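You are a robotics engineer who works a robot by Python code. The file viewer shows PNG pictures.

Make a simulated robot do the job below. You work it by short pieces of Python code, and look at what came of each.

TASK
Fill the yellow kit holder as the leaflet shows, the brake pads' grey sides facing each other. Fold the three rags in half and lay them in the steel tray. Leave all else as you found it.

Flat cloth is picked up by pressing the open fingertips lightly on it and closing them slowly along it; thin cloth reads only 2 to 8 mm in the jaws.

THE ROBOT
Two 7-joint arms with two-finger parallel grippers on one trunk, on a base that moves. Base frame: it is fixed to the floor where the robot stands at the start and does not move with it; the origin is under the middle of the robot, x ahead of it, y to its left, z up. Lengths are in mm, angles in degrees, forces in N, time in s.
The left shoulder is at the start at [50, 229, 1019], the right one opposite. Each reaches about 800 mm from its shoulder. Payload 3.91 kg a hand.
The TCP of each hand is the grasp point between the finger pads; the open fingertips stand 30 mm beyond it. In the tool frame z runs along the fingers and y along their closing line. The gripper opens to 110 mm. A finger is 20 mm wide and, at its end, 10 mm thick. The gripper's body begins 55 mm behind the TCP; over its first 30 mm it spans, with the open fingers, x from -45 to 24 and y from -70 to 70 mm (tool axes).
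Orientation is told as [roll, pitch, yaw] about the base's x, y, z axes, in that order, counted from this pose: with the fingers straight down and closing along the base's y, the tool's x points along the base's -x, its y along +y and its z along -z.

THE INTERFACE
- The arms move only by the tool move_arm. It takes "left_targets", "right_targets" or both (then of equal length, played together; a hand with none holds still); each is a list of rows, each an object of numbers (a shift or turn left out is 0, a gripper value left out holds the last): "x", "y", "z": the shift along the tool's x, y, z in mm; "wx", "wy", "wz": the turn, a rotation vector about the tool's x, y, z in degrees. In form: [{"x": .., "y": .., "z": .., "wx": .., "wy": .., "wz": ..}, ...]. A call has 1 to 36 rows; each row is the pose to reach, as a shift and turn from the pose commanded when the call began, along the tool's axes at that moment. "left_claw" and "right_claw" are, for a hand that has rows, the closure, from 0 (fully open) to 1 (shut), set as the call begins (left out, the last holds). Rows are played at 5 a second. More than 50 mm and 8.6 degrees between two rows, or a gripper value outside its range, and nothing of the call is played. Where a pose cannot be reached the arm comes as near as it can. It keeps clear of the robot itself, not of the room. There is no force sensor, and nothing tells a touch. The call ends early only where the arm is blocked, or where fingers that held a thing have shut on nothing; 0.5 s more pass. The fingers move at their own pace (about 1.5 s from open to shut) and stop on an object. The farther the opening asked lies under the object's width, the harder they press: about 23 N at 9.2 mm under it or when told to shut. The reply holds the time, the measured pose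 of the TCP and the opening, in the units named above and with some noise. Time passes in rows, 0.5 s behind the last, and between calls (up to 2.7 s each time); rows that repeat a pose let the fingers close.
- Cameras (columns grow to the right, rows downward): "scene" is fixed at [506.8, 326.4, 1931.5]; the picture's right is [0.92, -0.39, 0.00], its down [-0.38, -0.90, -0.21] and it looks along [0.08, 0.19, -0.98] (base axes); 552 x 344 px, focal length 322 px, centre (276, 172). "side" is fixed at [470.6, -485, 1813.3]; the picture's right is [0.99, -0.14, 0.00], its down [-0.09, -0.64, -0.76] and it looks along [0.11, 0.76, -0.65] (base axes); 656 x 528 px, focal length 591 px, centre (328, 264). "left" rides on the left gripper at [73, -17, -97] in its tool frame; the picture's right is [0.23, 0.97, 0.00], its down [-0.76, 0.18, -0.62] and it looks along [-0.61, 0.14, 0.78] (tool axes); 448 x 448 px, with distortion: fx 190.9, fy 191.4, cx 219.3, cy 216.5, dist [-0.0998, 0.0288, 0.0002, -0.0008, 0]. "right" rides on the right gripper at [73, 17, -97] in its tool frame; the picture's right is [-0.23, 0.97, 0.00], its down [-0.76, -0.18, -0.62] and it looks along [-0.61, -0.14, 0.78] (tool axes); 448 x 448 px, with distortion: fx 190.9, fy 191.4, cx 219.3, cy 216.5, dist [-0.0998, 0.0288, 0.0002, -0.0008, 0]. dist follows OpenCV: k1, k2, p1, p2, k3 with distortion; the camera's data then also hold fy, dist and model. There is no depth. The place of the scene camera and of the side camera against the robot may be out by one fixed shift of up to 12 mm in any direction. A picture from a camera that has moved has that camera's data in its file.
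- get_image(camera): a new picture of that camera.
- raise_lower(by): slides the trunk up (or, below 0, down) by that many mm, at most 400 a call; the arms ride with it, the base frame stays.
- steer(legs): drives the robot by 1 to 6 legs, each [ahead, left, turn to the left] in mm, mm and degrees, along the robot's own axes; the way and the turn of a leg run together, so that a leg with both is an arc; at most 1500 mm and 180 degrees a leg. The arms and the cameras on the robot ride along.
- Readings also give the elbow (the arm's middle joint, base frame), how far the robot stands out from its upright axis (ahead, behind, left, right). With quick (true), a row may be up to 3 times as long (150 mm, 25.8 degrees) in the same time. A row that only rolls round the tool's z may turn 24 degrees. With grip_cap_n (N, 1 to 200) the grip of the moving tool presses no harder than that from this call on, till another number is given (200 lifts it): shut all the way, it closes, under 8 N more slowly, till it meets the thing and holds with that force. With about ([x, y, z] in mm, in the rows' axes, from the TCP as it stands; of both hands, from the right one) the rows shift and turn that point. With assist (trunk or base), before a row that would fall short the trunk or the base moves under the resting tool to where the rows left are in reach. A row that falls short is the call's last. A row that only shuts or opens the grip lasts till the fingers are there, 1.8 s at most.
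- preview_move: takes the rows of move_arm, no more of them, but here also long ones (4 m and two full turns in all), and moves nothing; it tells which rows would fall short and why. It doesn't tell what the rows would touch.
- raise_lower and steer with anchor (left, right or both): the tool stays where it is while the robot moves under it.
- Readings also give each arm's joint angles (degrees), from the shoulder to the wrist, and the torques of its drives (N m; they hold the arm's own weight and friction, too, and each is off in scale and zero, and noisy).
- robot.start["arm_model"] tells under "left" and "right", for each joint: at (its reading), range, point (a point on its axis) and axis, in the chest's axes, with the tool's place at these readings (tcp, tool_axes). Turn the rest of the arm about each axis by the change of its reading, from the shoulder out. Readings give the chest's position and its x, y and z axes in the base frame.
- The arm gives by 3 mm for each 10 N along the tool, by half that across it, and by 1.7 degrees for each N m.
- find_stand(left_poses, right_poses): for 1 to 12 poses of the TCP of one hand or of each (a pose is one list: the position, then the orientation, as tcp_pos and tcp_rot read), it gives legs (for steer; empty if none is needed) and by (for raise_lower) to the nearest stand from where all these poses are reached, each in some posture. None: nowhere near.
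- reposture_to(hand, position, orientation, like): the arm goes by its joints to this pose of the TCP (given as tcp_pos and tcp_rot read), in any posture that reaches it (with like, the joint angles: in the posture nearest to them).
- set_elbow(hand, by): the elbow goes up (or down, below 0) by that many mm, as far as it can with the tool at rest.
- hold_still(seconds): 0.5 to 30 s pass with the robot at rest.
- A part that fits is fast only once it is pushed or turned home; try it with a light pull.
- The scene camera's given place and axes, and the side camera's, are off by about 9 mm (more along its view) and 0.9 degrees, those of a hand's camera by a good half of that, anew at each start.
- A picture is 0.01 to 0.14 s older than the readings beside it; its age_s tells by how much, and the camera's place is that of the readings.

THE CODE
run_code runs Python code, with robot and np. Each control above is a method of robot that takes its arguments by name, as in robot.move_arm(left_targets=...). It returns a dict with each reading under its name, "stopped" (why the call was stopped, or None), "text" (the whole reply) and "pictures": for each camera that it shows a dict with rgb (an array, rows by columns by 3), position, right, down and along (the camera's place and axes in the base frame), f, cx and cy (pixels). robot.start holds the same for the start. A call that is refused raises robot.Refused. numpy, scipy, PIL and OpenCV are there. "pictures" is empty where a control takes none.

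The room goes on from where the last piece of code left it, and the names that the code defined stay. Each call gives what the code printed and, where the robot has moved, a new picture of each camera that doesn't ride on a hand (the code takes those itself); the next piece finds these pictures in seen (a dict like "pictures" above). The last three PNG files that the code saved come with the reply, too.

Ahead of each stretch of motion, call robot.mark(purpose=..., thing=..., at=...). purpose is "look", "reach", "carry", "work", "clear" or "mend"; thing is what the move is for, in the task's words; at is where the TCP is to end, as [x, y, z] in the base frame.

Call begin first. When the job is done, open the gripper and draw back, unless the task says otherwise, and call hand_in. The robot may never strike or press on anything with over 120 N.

Request:
begin()

```text
The code runs in /workdir/runs/start0.
t: 0.0
left_tcp_pos: [57.1, 494.0, 1022.8]
left_tcp_rot: [0.2, 0.2, -0.4]
left_gripper_width: 109.9
left_joint angles: [127.4, 9.3, 58.3, 122.7, 46.8, 87.3, 37.9]
left_joint torques: [6.28, -3.13, -4.55, -4.58, 0.0, -0.01, 0.04]
left_elbow: [284.2, 295.9, 1211.9]
right_tcp_pos: [414.4, 9.4, 971.8]
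right_tcp_rot: [-0.2, 0.1, 0.4]
right_gripper_width: 109.9
right_joint angles: [108.5, 12.7, -86.5, 90.3, -71.8, 97.5, -101.2]
right_joint torques: [13.55, 0.52, 6.32, -1.18, 0.11, -0.07, -0.12]
right_elbow: [340.9, -278.1, 1118.0]
trunk travel left (down, up): [-239.0, 264.0]
robot x, y, heading: [-1.0, -1.5, 0.2]
stands out: [460.0, 300.0, 560.0, 340.0]
chest position: [-0.1, 0.2, 1019.6]
chest axes: [[1.0, 0.0, 0.0], [0.0, 1.0, 0.0], [0.0, 0.0, 1.0]]
at 0 s; pictures: scene, side
```

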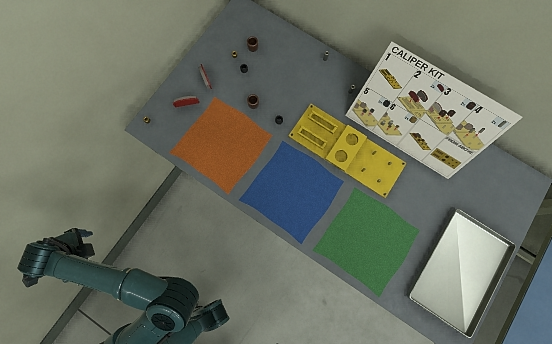

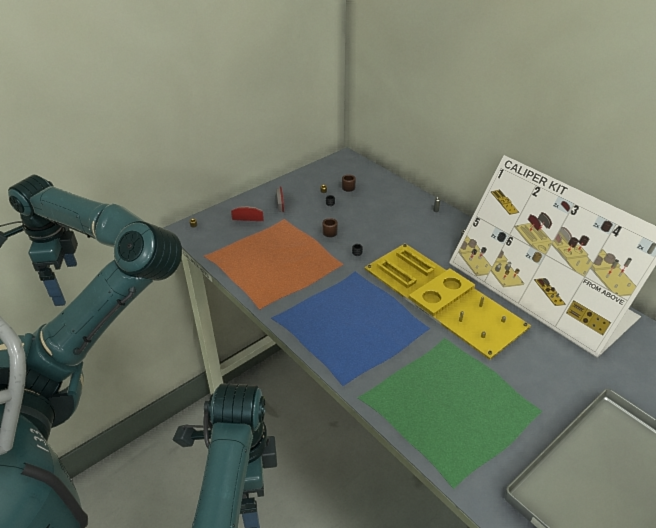

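```python
import json, cv2
from PIL import Image
s=robot.start
print([k for k in s.keys()])
print(json.dumps(s['arm_model'],default=lambda o:np.asarray(o).tolist()))
for k,p in s['pictures'].items():
    print(k,{kk:(vv if kk!='rgb' else vv.shape) for kk,vv in p.items()})
def crop(p,box,sc,name):
    im=Image.fromarray(p['rgb'] if isinstance(p,dict) else p).crop(box)
    im=im.resize((int(im.width*sc),int(im.height*sc)),Image.LANCZOS); im.save(name)
crop(s['pictures']['side'],(440,145,656,365),5,'a.png')
crop(s['pictures']['scene'],(335,30,535,190),6,'b.png')
crop(s['pictures']['side'],(170,160,460,330),4,'c.png')
```

```text
['stopped', 'text', 't', 'left_tcp_pos', 'left_tcp_rot', 'left_gripper_width', 'left_joint angles', 'left_joint torques', 'left_elbow', 'right_tcp_pos', 'right_tcp_rot', 'right_gripper_width', 'right_joint angles', 'right_joint torques', 'right_elbow', 'trunk travel left (down, up)', 'robot x, y, heading', 'stands out', 'chest position', 'chest axes', 'pictures', 'arm_model']
{"left": {"at": [127.42, 9.32, 58.31, 122.71, 46.77, 87.26, 37.87], "range": [[-66.0, 170.0], [-23.0, 147.0], [-147.0, 147.0], [2.0, 144.0], [-164.0, 164.0], [-115.0, 115.0], [-172.0, 172.0]], "point": [[50.0, 164.6, 0.0], [50.0, 229.0, 0.0], [122.9, 244.1, 55.8], [284.4, 296.0, 192.6], [217.7, 367.2, 202.1], [57.7, 493.5, 193.2], [57.5, 493.7, 138.2]], "axis": [[0.0, -1.0, 0.0], [-0.6077, 0.0, 0.7942], [-0.7837, -0.1619, -0.5997], [-0.4495, -0.5184, 0.7275], [0.7841, -0.619, 0.0435], [-0.6196, -0.7849, -0.0006], [0.003, -0.0032, 1.0]], "slides": [false, false, false, false, false, false, false], "tcp": [57.1, 494.1, 3.2], "tool_axes": [[-1.0, 0.0074, 0.003], [0.0074, 1.0, 0.0032], [-0.003, 0.0032, -1.0]]}, "right": {"at": [108.47, 12.75, -86.51, 90.26, -71.76, 97.45, -101.17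], "range": [[-66.0, 170.0], [-23.0, 147.0], [-147.0, 147.0], [2.0, 144.0], [-164.0, 164.0], [-115.0, 115.0], [-172.0, 172.0]], "point": [[50.0, -164.6, 0.0], [50.0, -229.0, 0.0], [136.0, -249.5, 28.7], [340.6, -277.9, 98.3], [376.9, -188.7, 116.7], [414.7, 10.1, 142.4], [414.6, 9.9, 87.4]], "axis": [[0.0, -1.0, 0.0], [0.3168, 0.0, -0.9485], [0.9251, -0.2207, 0.309], [-0.329, -0.0594, 0.9425], [0.1855, 0.9745, 0.1262], [-0.9824, 0.1868, 0.001], [-0.0016, -0.0033, -1.0]], "slides": [false, false, false, false, false, false, false], "tcp": [414.4, 9.5, -47.6], "tool_axes": [[-1.0, -0.007, 0.0016], [-0.007, 1.0, -0.0033], [-0.0016, -0.0033, -1.0]]}}
scene {'position': array([ 506.8,  326.4, 1931.5]), 'right': array([ 0.9199, -0.3922,  0.    ]), 'down': array([-0.3838, -0.9002, -0.2059]), 'along': array([ 0.0808,  0.1894, -0.9786]), 'f': 321.6, 'cx': 276.0, 'cy': 172.0, 'age_s': 0.047, 'rgb': (344, 552, 3)}
right {'position': array([ 342.1,   25.7, 1069.4]), 'right': array([ 0.2193,  0.9756, -0.0035]), 'down': array([ 0.764 , -0.1695,  0.6225]), 'along': array([ 0.6068, -0.1393, -0.7826]), 'f': 190.9, 'cx': 219.3, 'cy': 216.5, 'fy': 191.4, 'dist': array([-0.0998,  0.0288,  0.0002, -0.0008,  0.    ]), 'model': 'radial', 'age_s': 0.026, 'rgb': (448, 448, 3)}
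left {'position': array([ -15.6,  477. , 1119.7]), 'right': array([-0.2211,  0.9753,  0.0041]), 'down': array([0.7646, 0.1708, 0.6214]), 'along': array([ 0.6054,  0.1405, -0.7835]), 'f': 190.9, 'cx': 219.3, 'cy': 216.5, 'fy': 191.4, 'dist': array([-0.0998,  0.0288,  0.0002, -0.0008,  0.    ]), 'model': 'radial', 'age_s': 0.028, 'rgb': (448, 448, 3)}
side {'position': array([ 470.6, -485. , 1813.3]), 'right': array([ 0.9903, -0.1387,  0.    ]), 'down': array([-0.0896, -0.6393, -0.7637]), 'along': array([ 0.106 ,  0.7564, -0.6455]), 'f': 590.8, 'cx': 328.0, 'cy': 264.0, 'age_s': 0.028, 'rgb': (528, 656, 3)}
at 0 s; pictures: a.png, b.png, c.png
```

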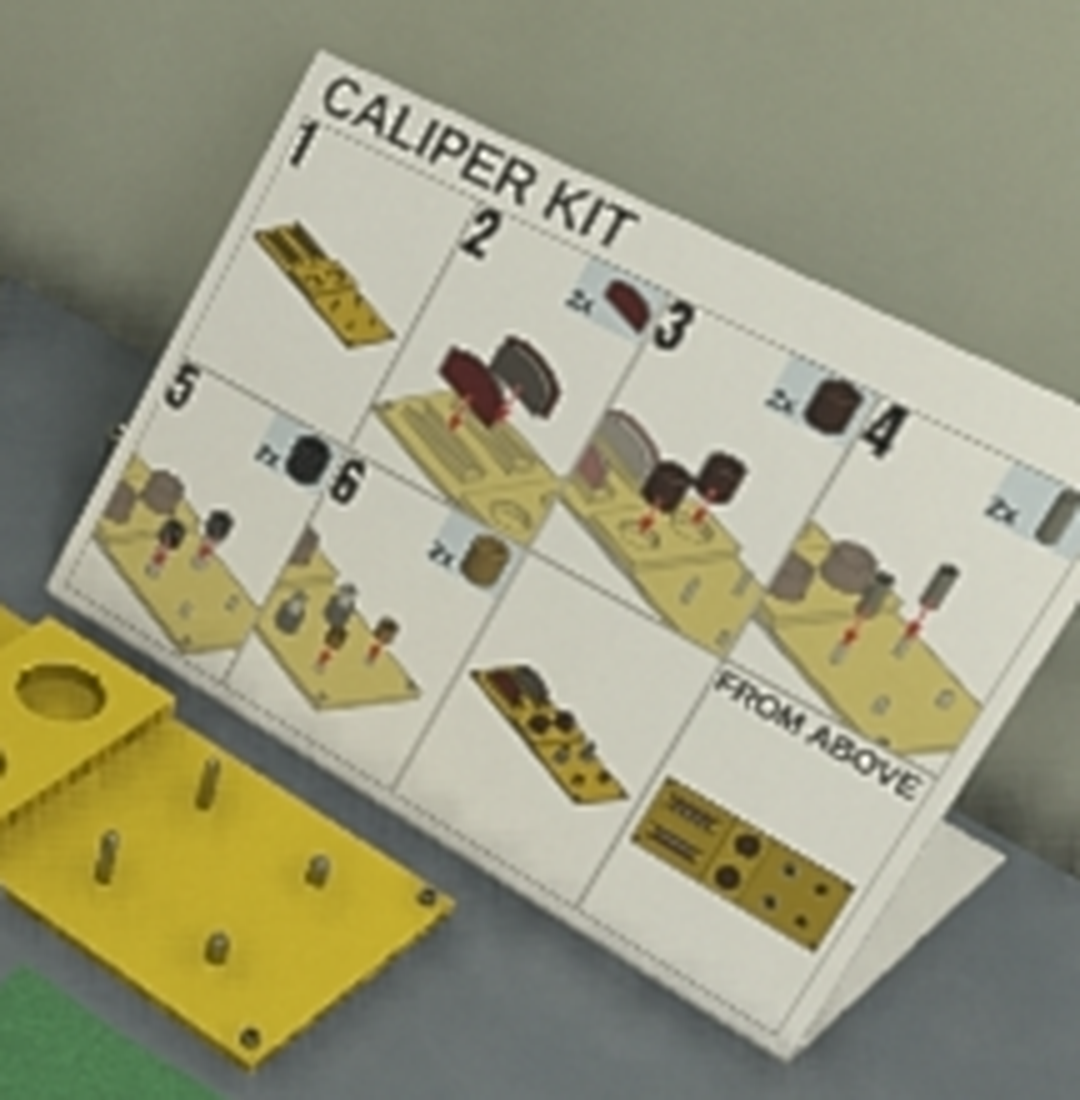

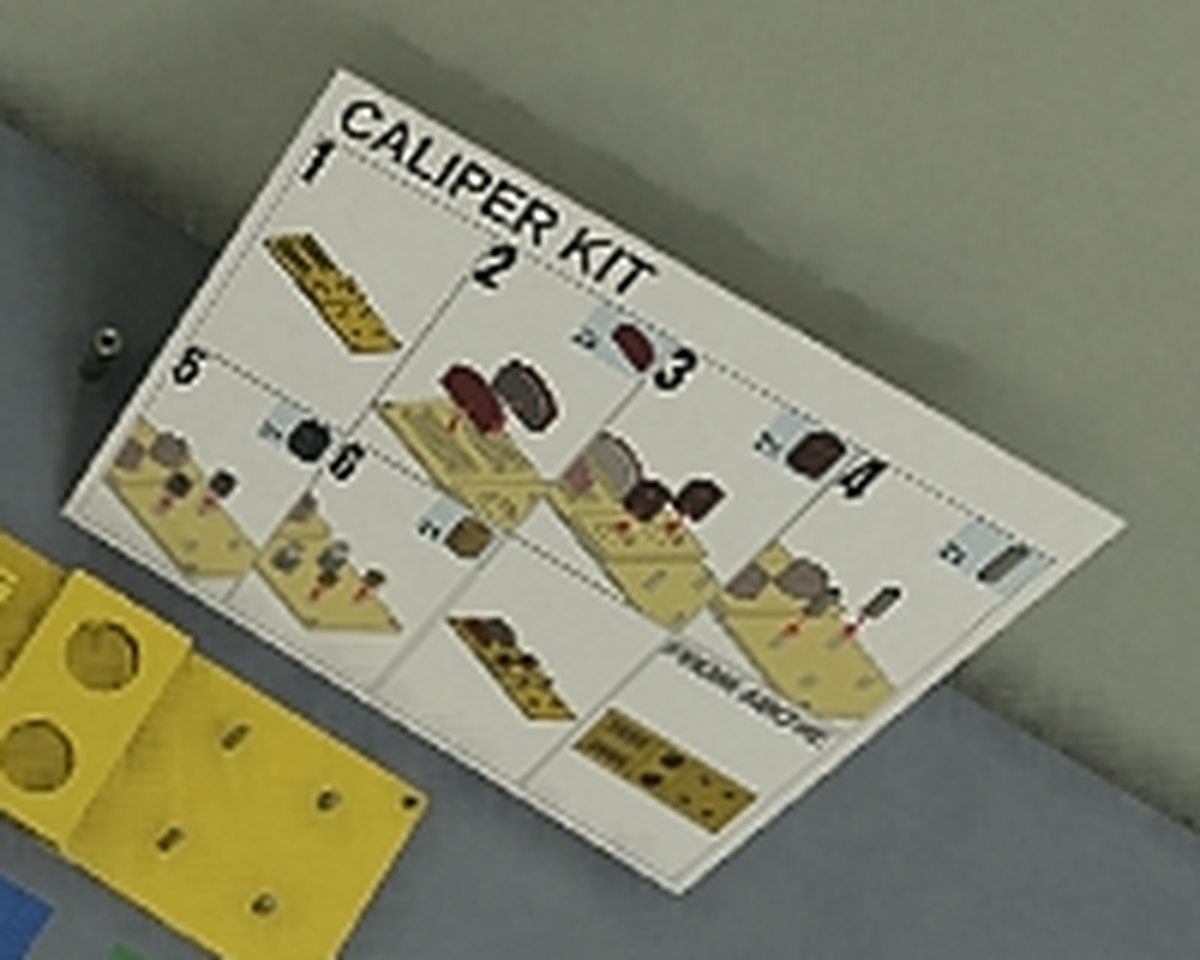

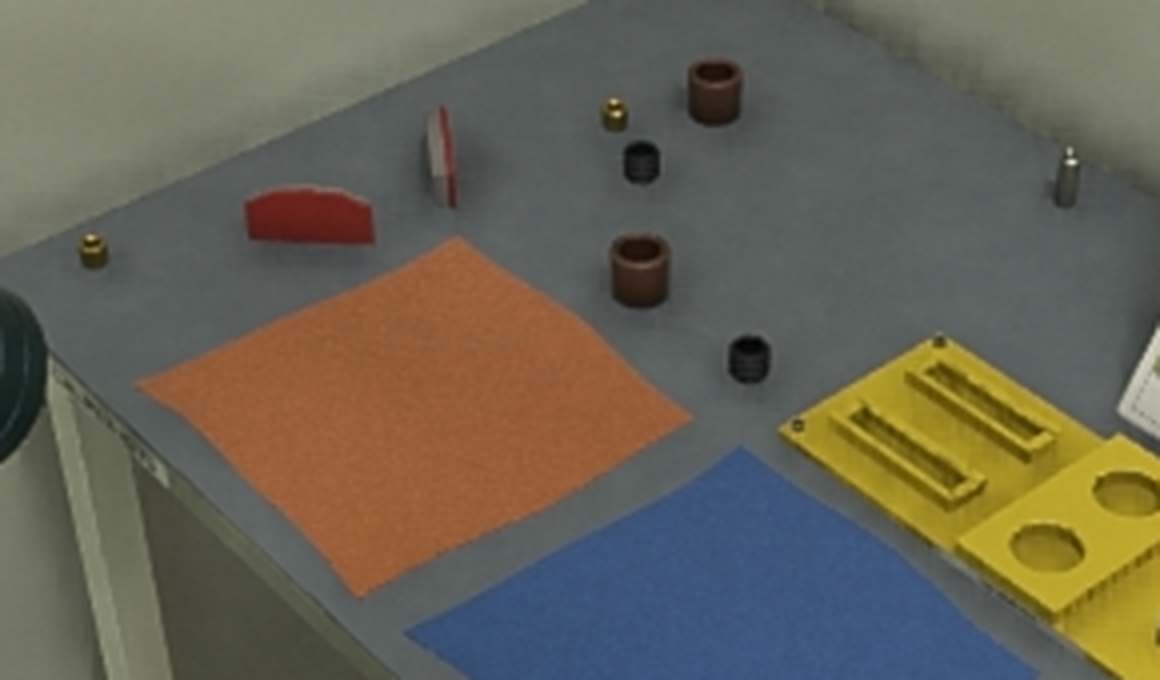

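```python
def grab(cam,n=6):
    ps=[robot.get_image(camera=cam)['pictures'][cam] for _ in range(n)]
    p=dict(ps[-1]); p['rgb']=np.clip(np.mean([q['rgb'].astype(float) for q in ps],0)+.5,0,255).astype(np.uint8)
    for k in ['position','right','down','along']:
        p[k]=np.mean([q[k] for q in ps],0)
    return p
SC0=grab('scene',10); SD0=grab('side',10)
def gcrop(p,box,sc,name,step=10,marks=None,gamma=1.0):
    a=p['rgb'] if isinstance(p,dict) else p
    if gamma!=1: a=(255*(a/255.)**gamma).astype(np.uint8)
    im=Image.fromarray(a).crop(box)
    im=np.array(im.resize((int(im.width*sc),int(im.height*sc)),Image.BICUBIC))
    for u in range((box[0]//step+1)*step,box[2],step):
        x=int((u-box[0]+.5)*sc); cv2.line(im,(x,0),(x,7),(255,255,255),1)
        cv2.putText(im,str(u),(x-12,20),cv2.FONT_HERSHEY_SIMPLEX,.38,(255,255,255),1)
    for v in range((box[1]//step+1)*step,box[3],step):
        y=int((v-box[1]+.5)*sc); cv2.line(im,(0,y),(7,y),(255,255,255),1)
        cv2.putText(im,str(v),(9,y+4),cv2.FONT_HERSHEY_SIMPLEX,.38,(255,255,255),1)
    if marks is not None:
        for m in marks:
            if not np.all(np.isfinite(m)) or np.abs(m).max()>1e4: continue
            x=int((m[0]-box[0]+.5)*sc); y=int((m[1]-box[1]+.5)*sc)
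            cv2.circle(im,(x,y),2,(0,255,255),-1)
    Image.fromarray(im).save(name)
gcrop(SC0,(115,0,415,210),4,'a.png',20)
gcrop(SD0,(160,140,540,400),3.2,'b.png',20)
gcrop(SC0,(270,80,420,210),8,'c.png',10)
```

```text
at 0 s; pictures: a.png, b.png, c.png
```

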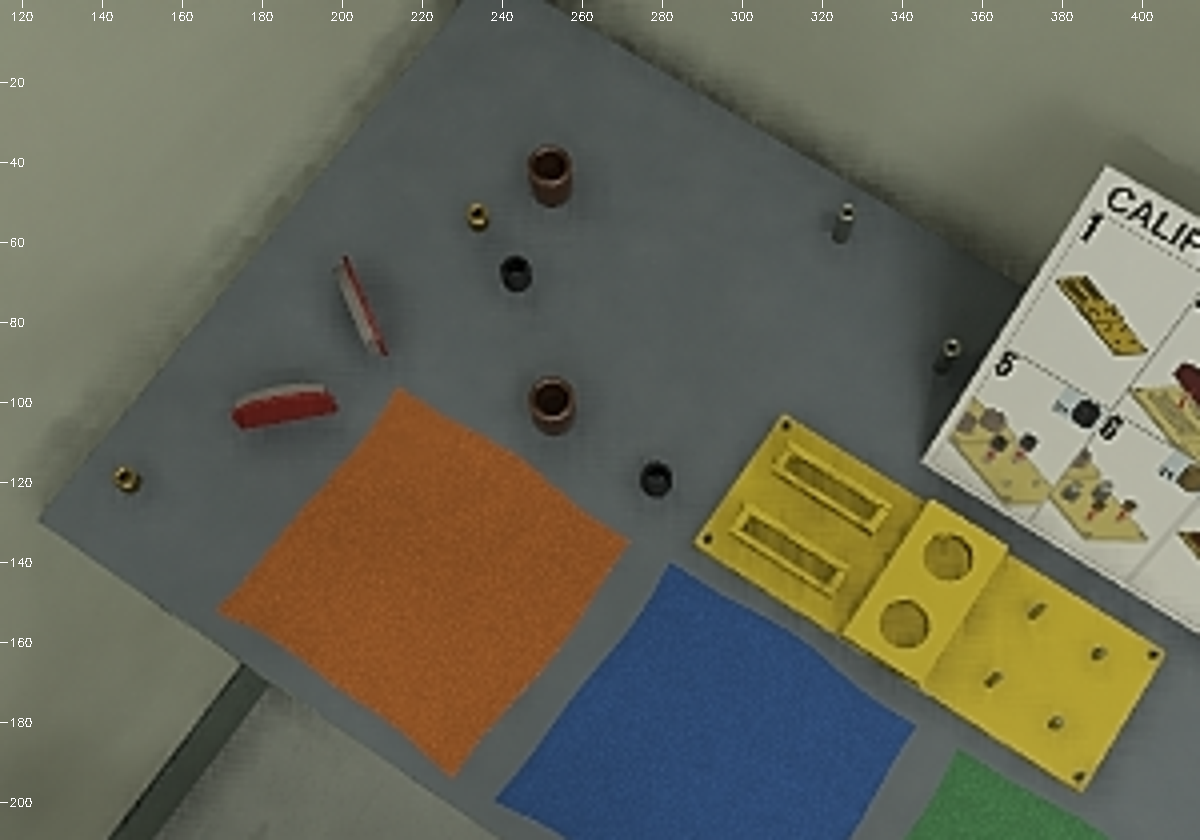

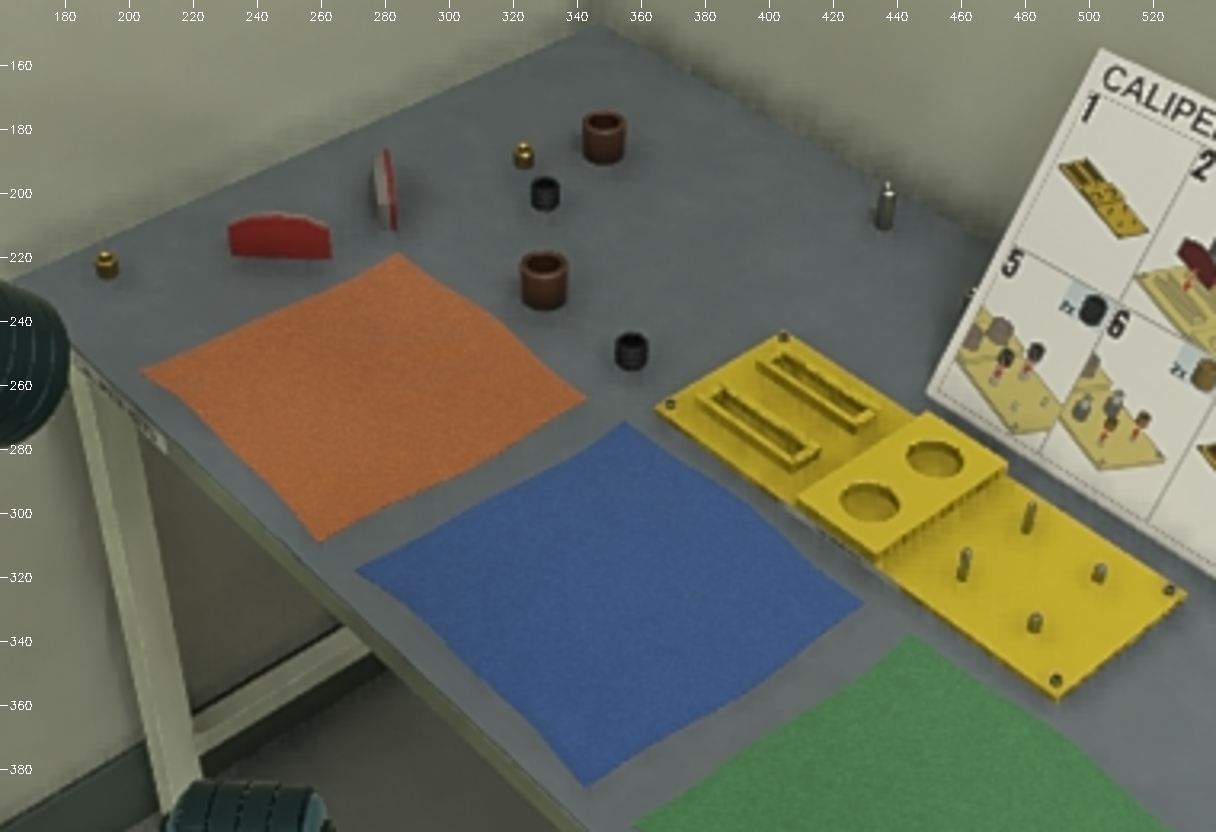

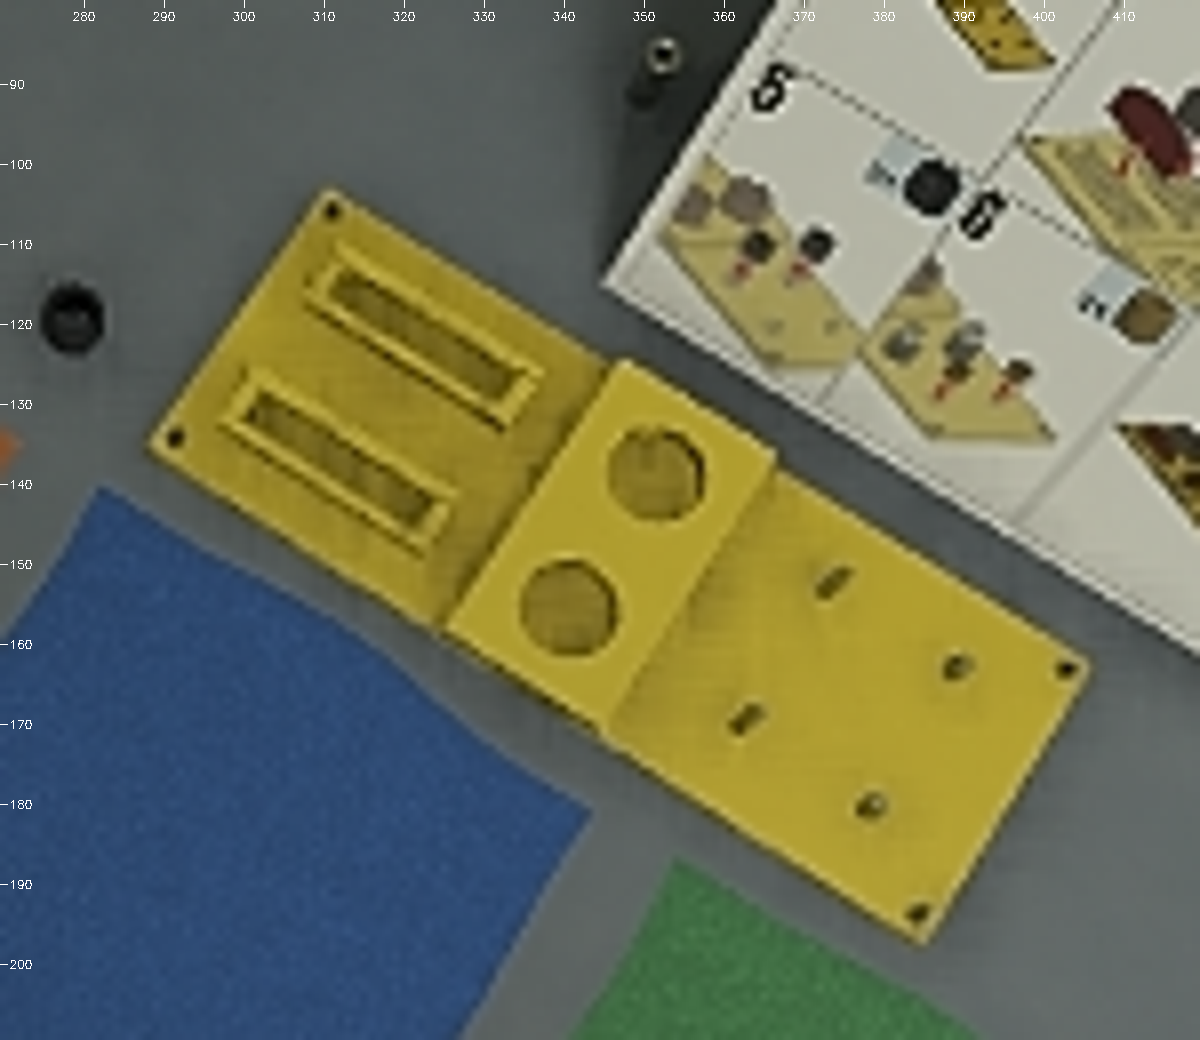

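```python
from scipy.spatial.transform import Rotation as Rot
from scipy.optimize import least_squares
np.set_printoptions(precision=1,suppress=True,linewidth=160)
def camR(p):
    M=np.array([p['right'],p['down'],p['along']],float).T
    u,_,vt=np.linalg.svd(M); return u@vt
def ray(p,uv):
    if 'dist' in p:
        K=np.array([[p['f'],0,p['cx']],[0,p['fy'],p['cy']],[0,0,1.]])
        x=cv2.undistortPointsIter(np.array([[uv]],float),K,np.array(p['dist'],float),None,None,(3,100,1e-9))[0,0]
    else: x=[(uv[0]-p['cx'])/p['f'],(uv[1]-p['cy'])/p['f']]
    d=camR(p)@np.array([x[0],x[1],1.]); return np.array(p['position'],float),d/np.linalg.norm(d)
def proj(p,P):
    P=np.asarray(P,float); q=(P-p['position'])@camR(p)
    x=q[...,0]/q[...,2]; y=q[...,1]/q[...,2]
    if 'dist' in p:
        k1,k2,p1,p2,k3=p['dist']; r=x*x+y*y; g=1+k1*r+k2*r*r+k3*r**3
        x,y=x*g+2*p1*x*y+p2*(r+2*x*x), y*g+p1*(r+2*y*y)+2*p2*x*y
    return np.stack([p['f']*x+p['cx'],p.get('fy',p['f'])*y+p['cy']],-1)
def onz(p,uv,z):
    o,d=ray(p,uv); return o+d*(z-o[2])/d[2]
def tri(obs):
    A=np.zeros((3,3));b=np.zeros(3); rs=[ray(p,uv) for p,uv in obs]
    for o,d in rs:
        M=np.eye(3)-np.outer(d,d);A+=M;b+=M@o
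    X=np.linalg.solve(A,b)
    return X,[round(float(np.linalg.norm(np.cross(X-o,d))),1) for o,d in rs]
def a2(x,y): return (115+x/4-.5,y/4-.5)
def b2(x,y): return (160+x/3.2-.5,140+y/3.2-.5)
def c2(x,y): return (270+x/8-.5,80+y/8-.5)
prs={'scrFL':(c2(175,438),b2(670,404)),'scrBL':(c2(332,210),b2(783,337)),'scrBR':(c2(1067,669),b2(1169,590)),'scrFR':(c2(918,913),b2(1056,680)),
'o1':(a2(400,388),b2(398,253)),'o2':(a2(631,541),b2(587,398)),'o3':(a2(454,777),b2(320,542)),'o4':(a2(217,609),b2(140,372)),
'b1':(a2(670,562),b2(625,421)),'b2':(a2(916,725),b2(864,603)),'b4':(a2(495,800),b2(356,570)),'g1':(a2(958,749),b2(910,634)),
'holeF':(c2(570,608),b2(869,501)),'holeB':(c2(657,472),b2(934,458)),
'pis1top':(a2(551,397),b2(544,262)),'pis2top':(a2(549,163),b2(604,121)),
'pin1top':(a2(848,211),b2(888,185)),'pin2top':(a2(952,348),b2(973,290)),
'boot1':(a2(656,477),b2(632,342)),'boot2':(a2(515,269),b2(545,185)),
'nut1':(a2(124,476),b2(106,256)),'nut2':(a2(477,212),b2(524,147)),
'leafBL':(a2(921,462),b2(926,392)),'leafTL':(a2(1106,164),b2(1101,48)),
'pegLF':(c2(755,710),b2(967,550)),'pegLB':(c2(843,573),b2(1032,504)),'pegSF':(c2(876,802),b2(1036,617)),'pegSB':(c2(962,663),b2(1101,567)),
'tabBL':(a2(490,-40),b2(600,27))}
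P0={}
for k,(u,v) in prs.items():
    P0[k],e=tri([(SC0,u),(SD0,v)]); print(k,P0[k],e)
gcrop(SC0,(220,120,552,344),3.6,'a.png',20)
gcrop(SD0,(330,250,656,528),3.6,'b.png',20)
```

```text
scrFL [718.7 644.2 830.4] [15.9, 15.9]
scrBL [829.4 717.3 828.2] [15.8, 15.8]
scrBR [1037.5  392.5  826.7] [13.6, 13.6]
scrFR [926.7 321.1 828.5] [13.9, 13.9]
o1 [518.4 889.6 826.5] [17.7, 17.7]
o2 [655.9 672.  821.5] [15.9, 15.9]
o3 [431.9 533.1 826.6] [16.9, 16.9]
o4 [294.3 754.7 827.6] [17.9, 17.9]
b1 [681.1 640.2 820.7] [16.4, 16.4]
b2 [819.  418.3 819.9] [14.3, 14.3]
b4 [456.7 500.9 825.6] [16.6, 16.6]
g1 [843.5 384.6 819.6] [14.0, 14.0]
holeF [844.  502.1 838.9] [14.2, 14.2]
holeB [907.4 544.  836.3] [14.2, 14.2]
pis1top [639.4 813.1 857.9] [17.1, 17.1]
pis2top [ 727.9 1034.3  853.7] [17.7, 17.7]
pin1top [961.1 876.4 861.2] [16.3, 16.3]
pin2top [988.9 715.2 860.7] [15.4, 15.4]
boot1 [698.4 712.  842.9] [16.9, 16.9]
boot2 [659.2 951.  843.4] [17.8, 17.8]
nut1 [264.2 893.8 849.5] [18.9, 18.9]
nut2 [ 648.8 1020.6  841.4] [18.1, 18.1]
leafBL [930.4 638.3 821.1] [15.5, 15.5]
leafTL [1064.4  726.8 1075.5] [13.0, 13.0]
pegLF [893.6 427.5 853.4] [14.3, 14.3]
pegLB [956.3 467.5 852.4] [14.2, 14.2]
pegSF [928.7 371.7 837.3] [13.8, 13.8]
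pegSB [991.8 412.4 836.9] [13.8, 13.8]
tabBL [ 770.5 1309.   799.2] [17.7, 17.7]
at 0 s; pictures: a.png, b.png
```

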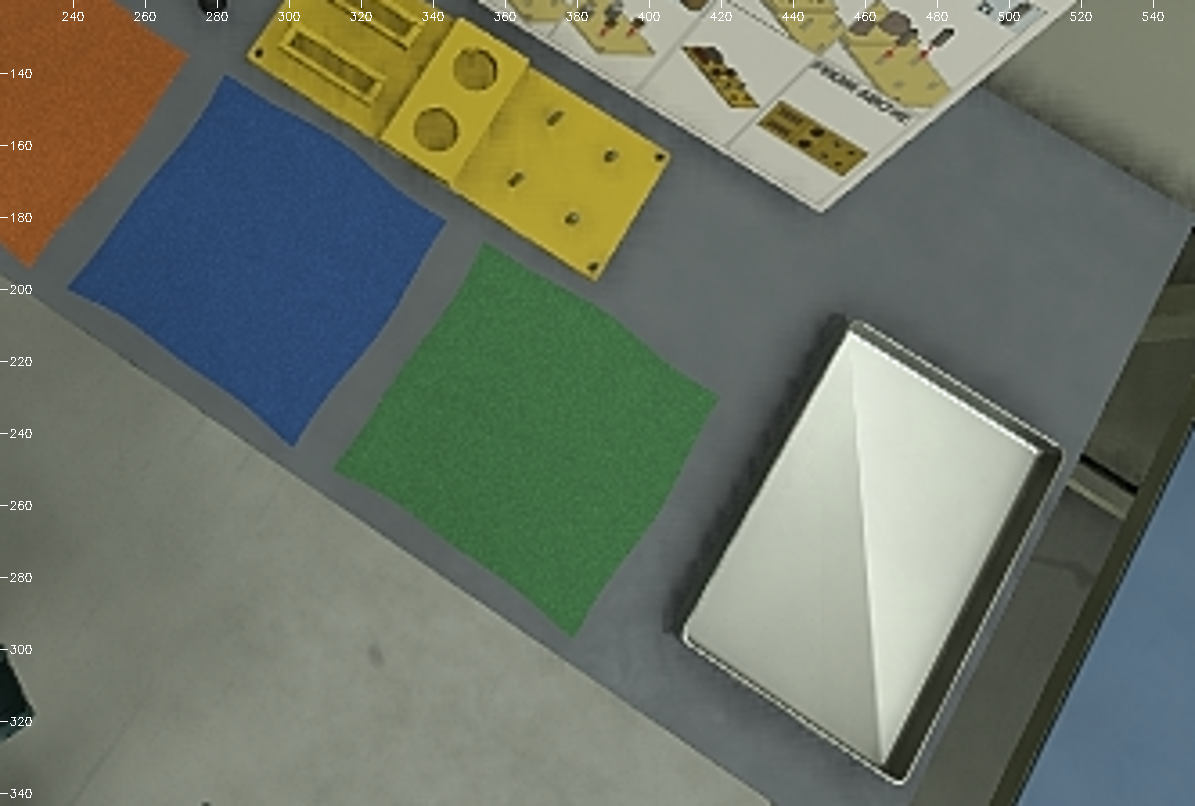

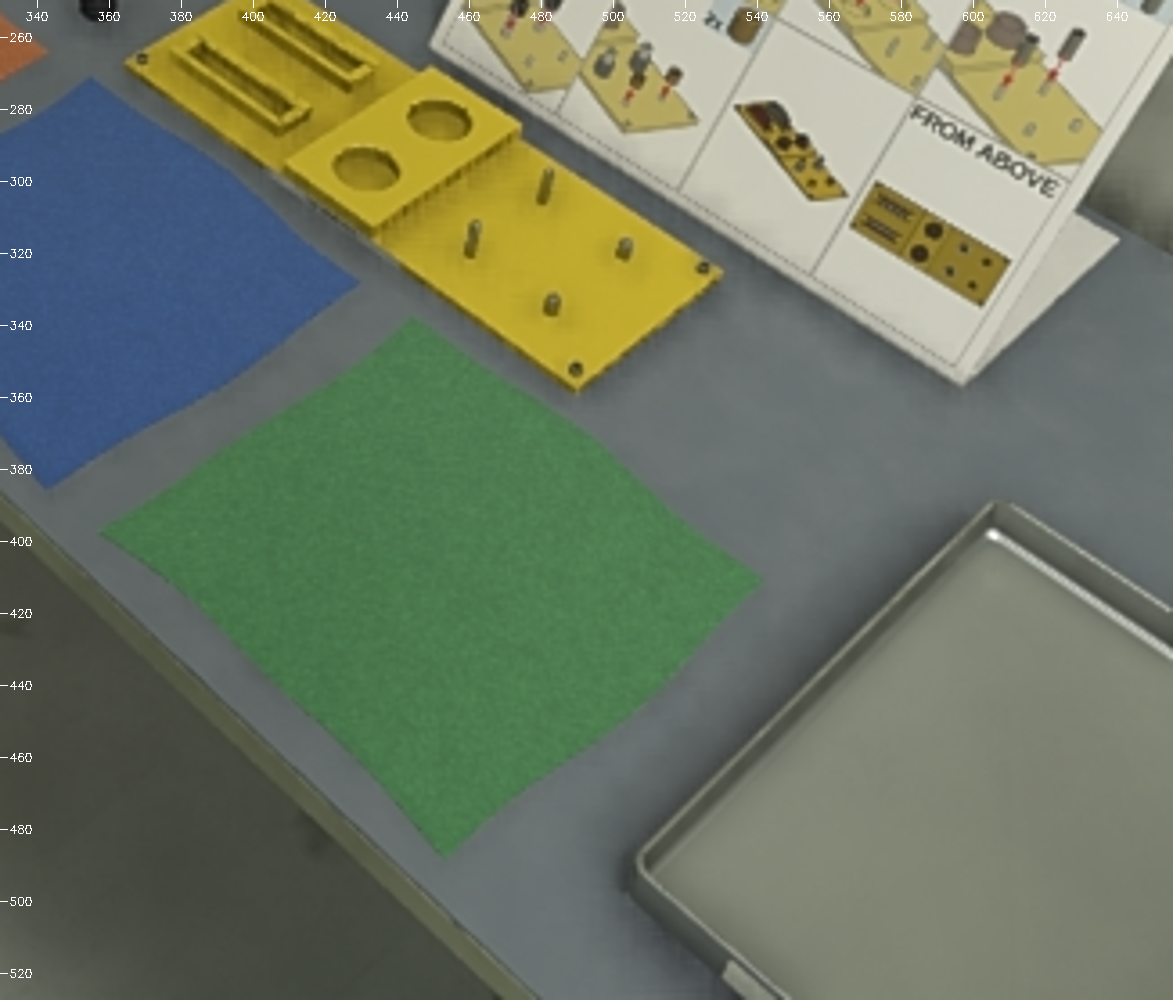

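```python
L0=grab('left',6); R0=grab('right',6)
gcrop(L0,(0,0,448,448),2.4,'a.png',40)
gcrop(R0,(0,0,448,448),2.4,'b.png',40)
gcrop(SD0,(0,100,400,528),2.5,'c.png',40)
```

```text
at 0 s; pictures: a.png, b.png, c.png
```

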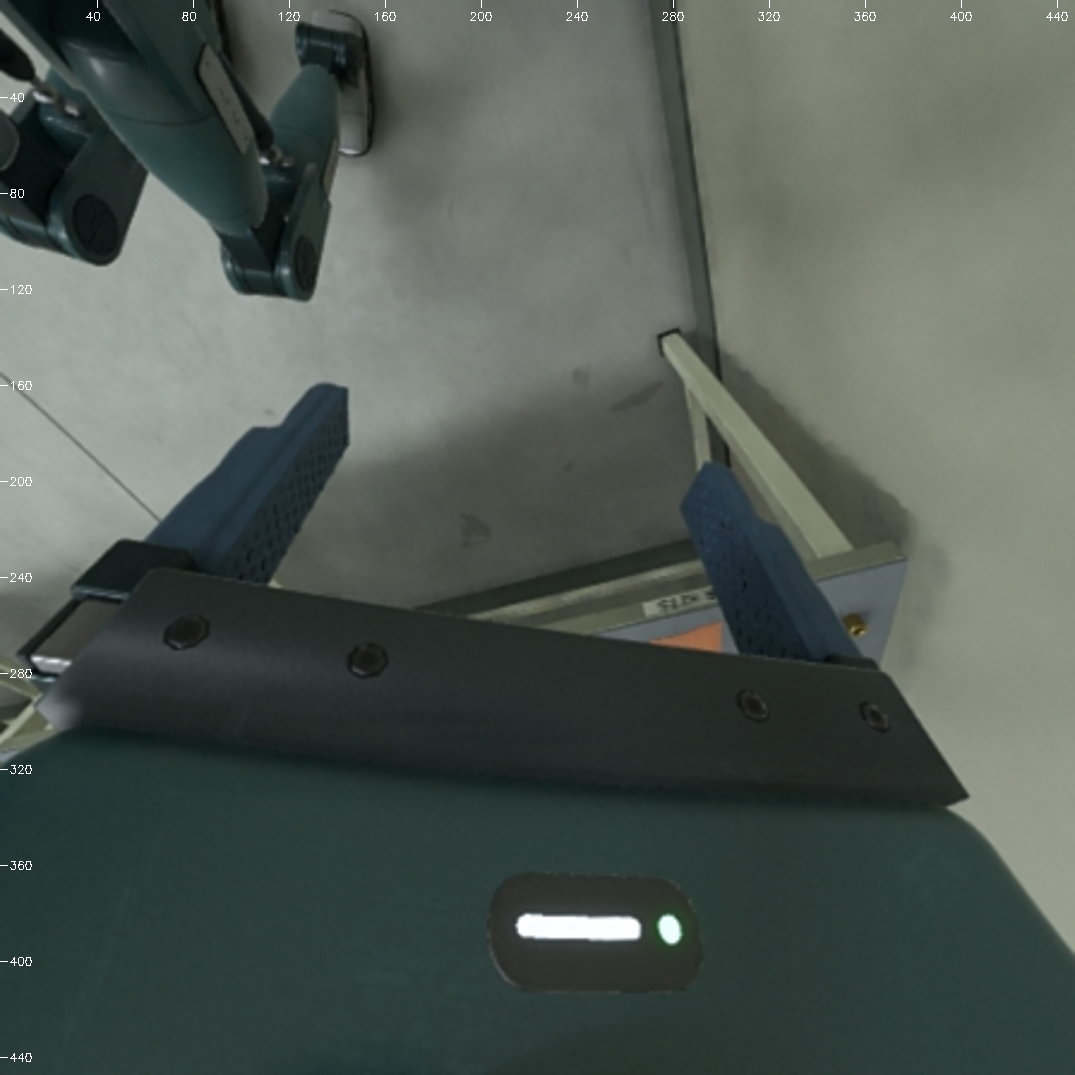

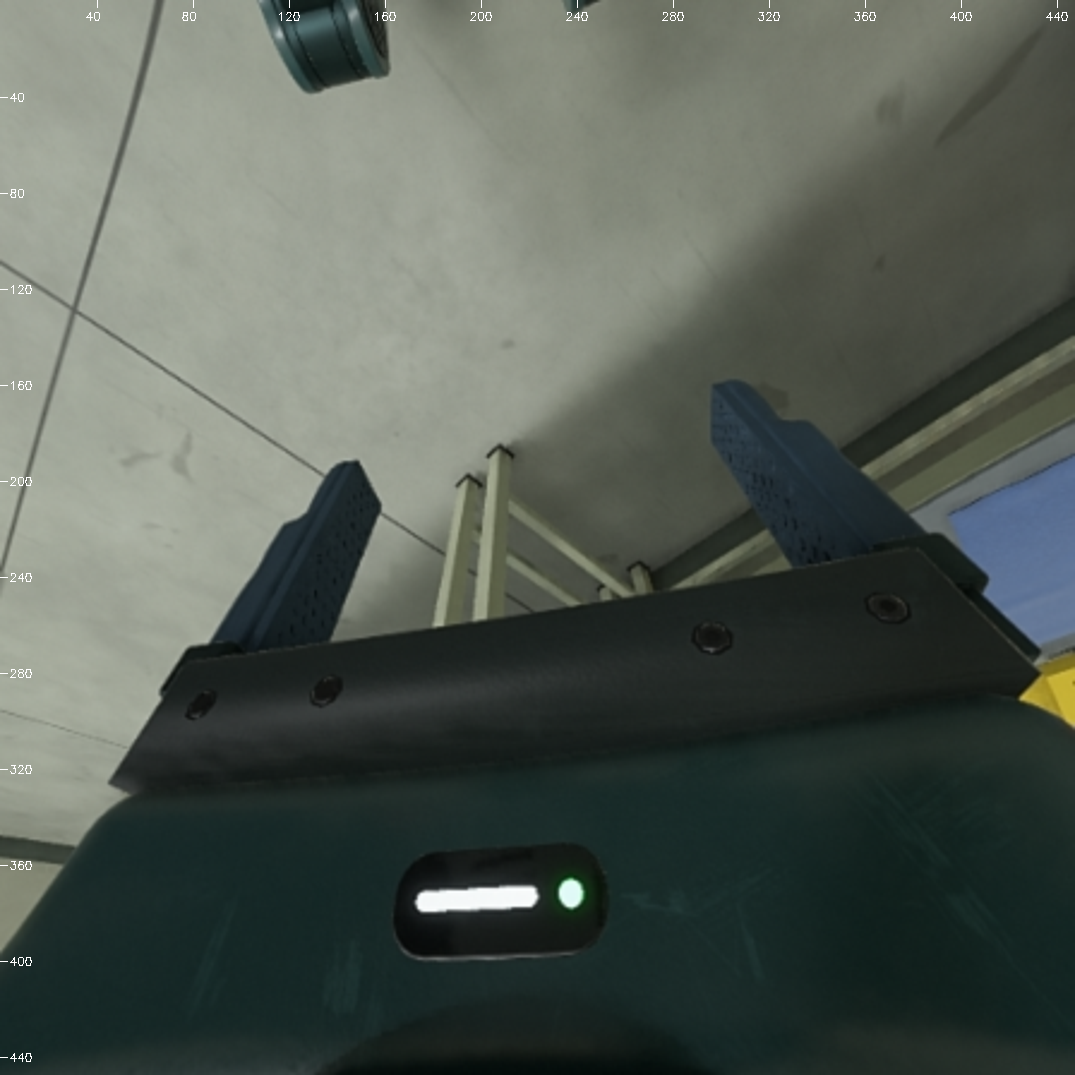

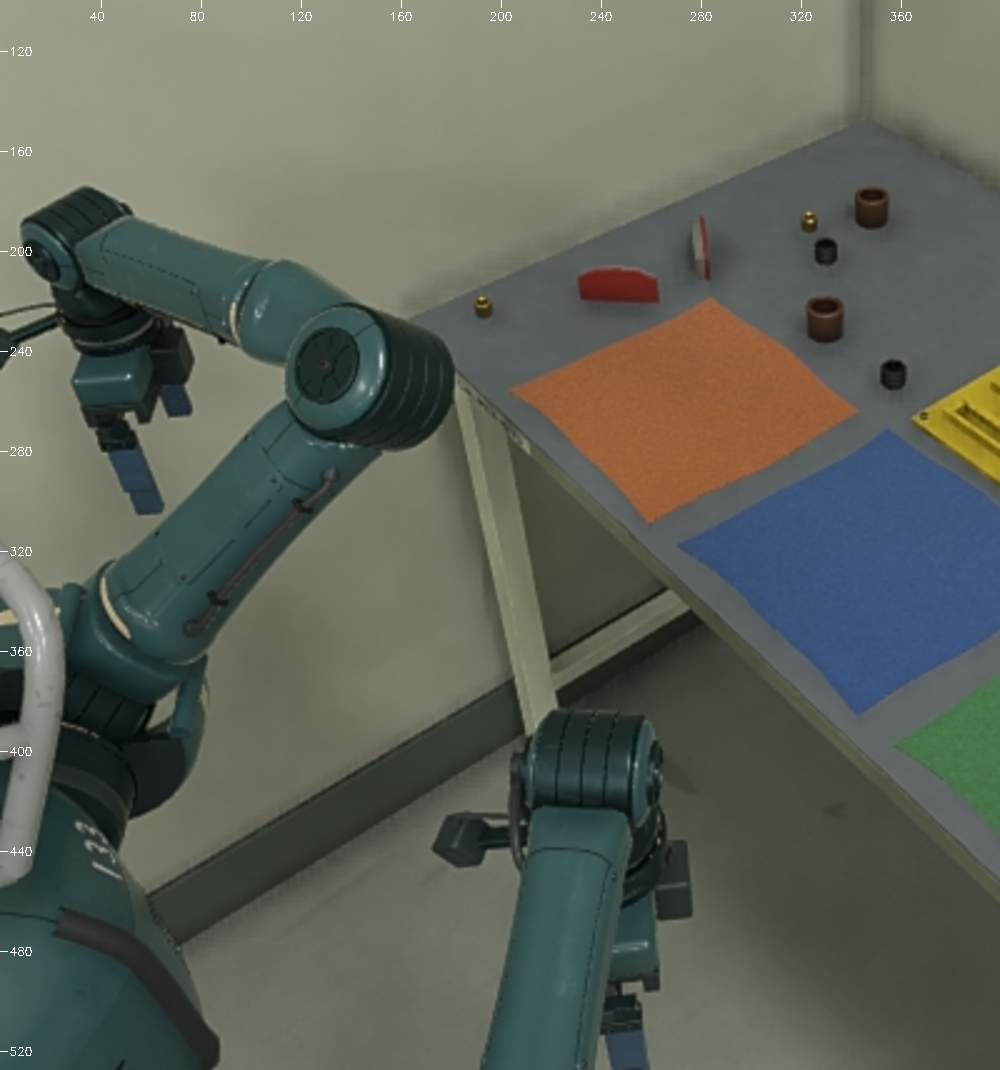

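```python
def pose(r,h):
    p=np.array(r[h+'_tcp_pos'],float); return p,Rtool(r[h+'_tcp_rot'])
RD=np.diag([-1.,1,-1])
def Rtool(rpy): return Rot.from_euler('xyz',rpy,degrees=True).as_matrix()@RD
def rpy_of(R): return Rot.from_matrix(R@RD).as_euler('xyz',degrees=True)
pL,RL=pose(s,'left'); pR,RR=pose(s,'right')
print(RL.round(4))
tips=lambda p,R,w=110:[p+R@np.array([x,y,30]) for y in(-w/2,w/2,-w/2-10,w/2+10) for x in(-10,10)]
gcrop(SD0,(10,230,100,330),9,'a.png',10,proj(SD0,np.array(tips(pL,RL))))
gcrop(SC0,(10,210,250,344),5,'b.png',10,proj(SC0,np.array(tips(pL,RL)+tips(pR,RR))))
gcrop(L0,(100,140,400,300),4,'c.png',10,proj(L0,np.array(tips(pL,RL)+[P0['nut1'],P0['o4']])))
```

```text
[[-1.  0. -0.]
 [ 0.  1.  0.]
 [ 0.  0. -1.]]
at 0 s; pictures: a.png, b.png, c.png
```

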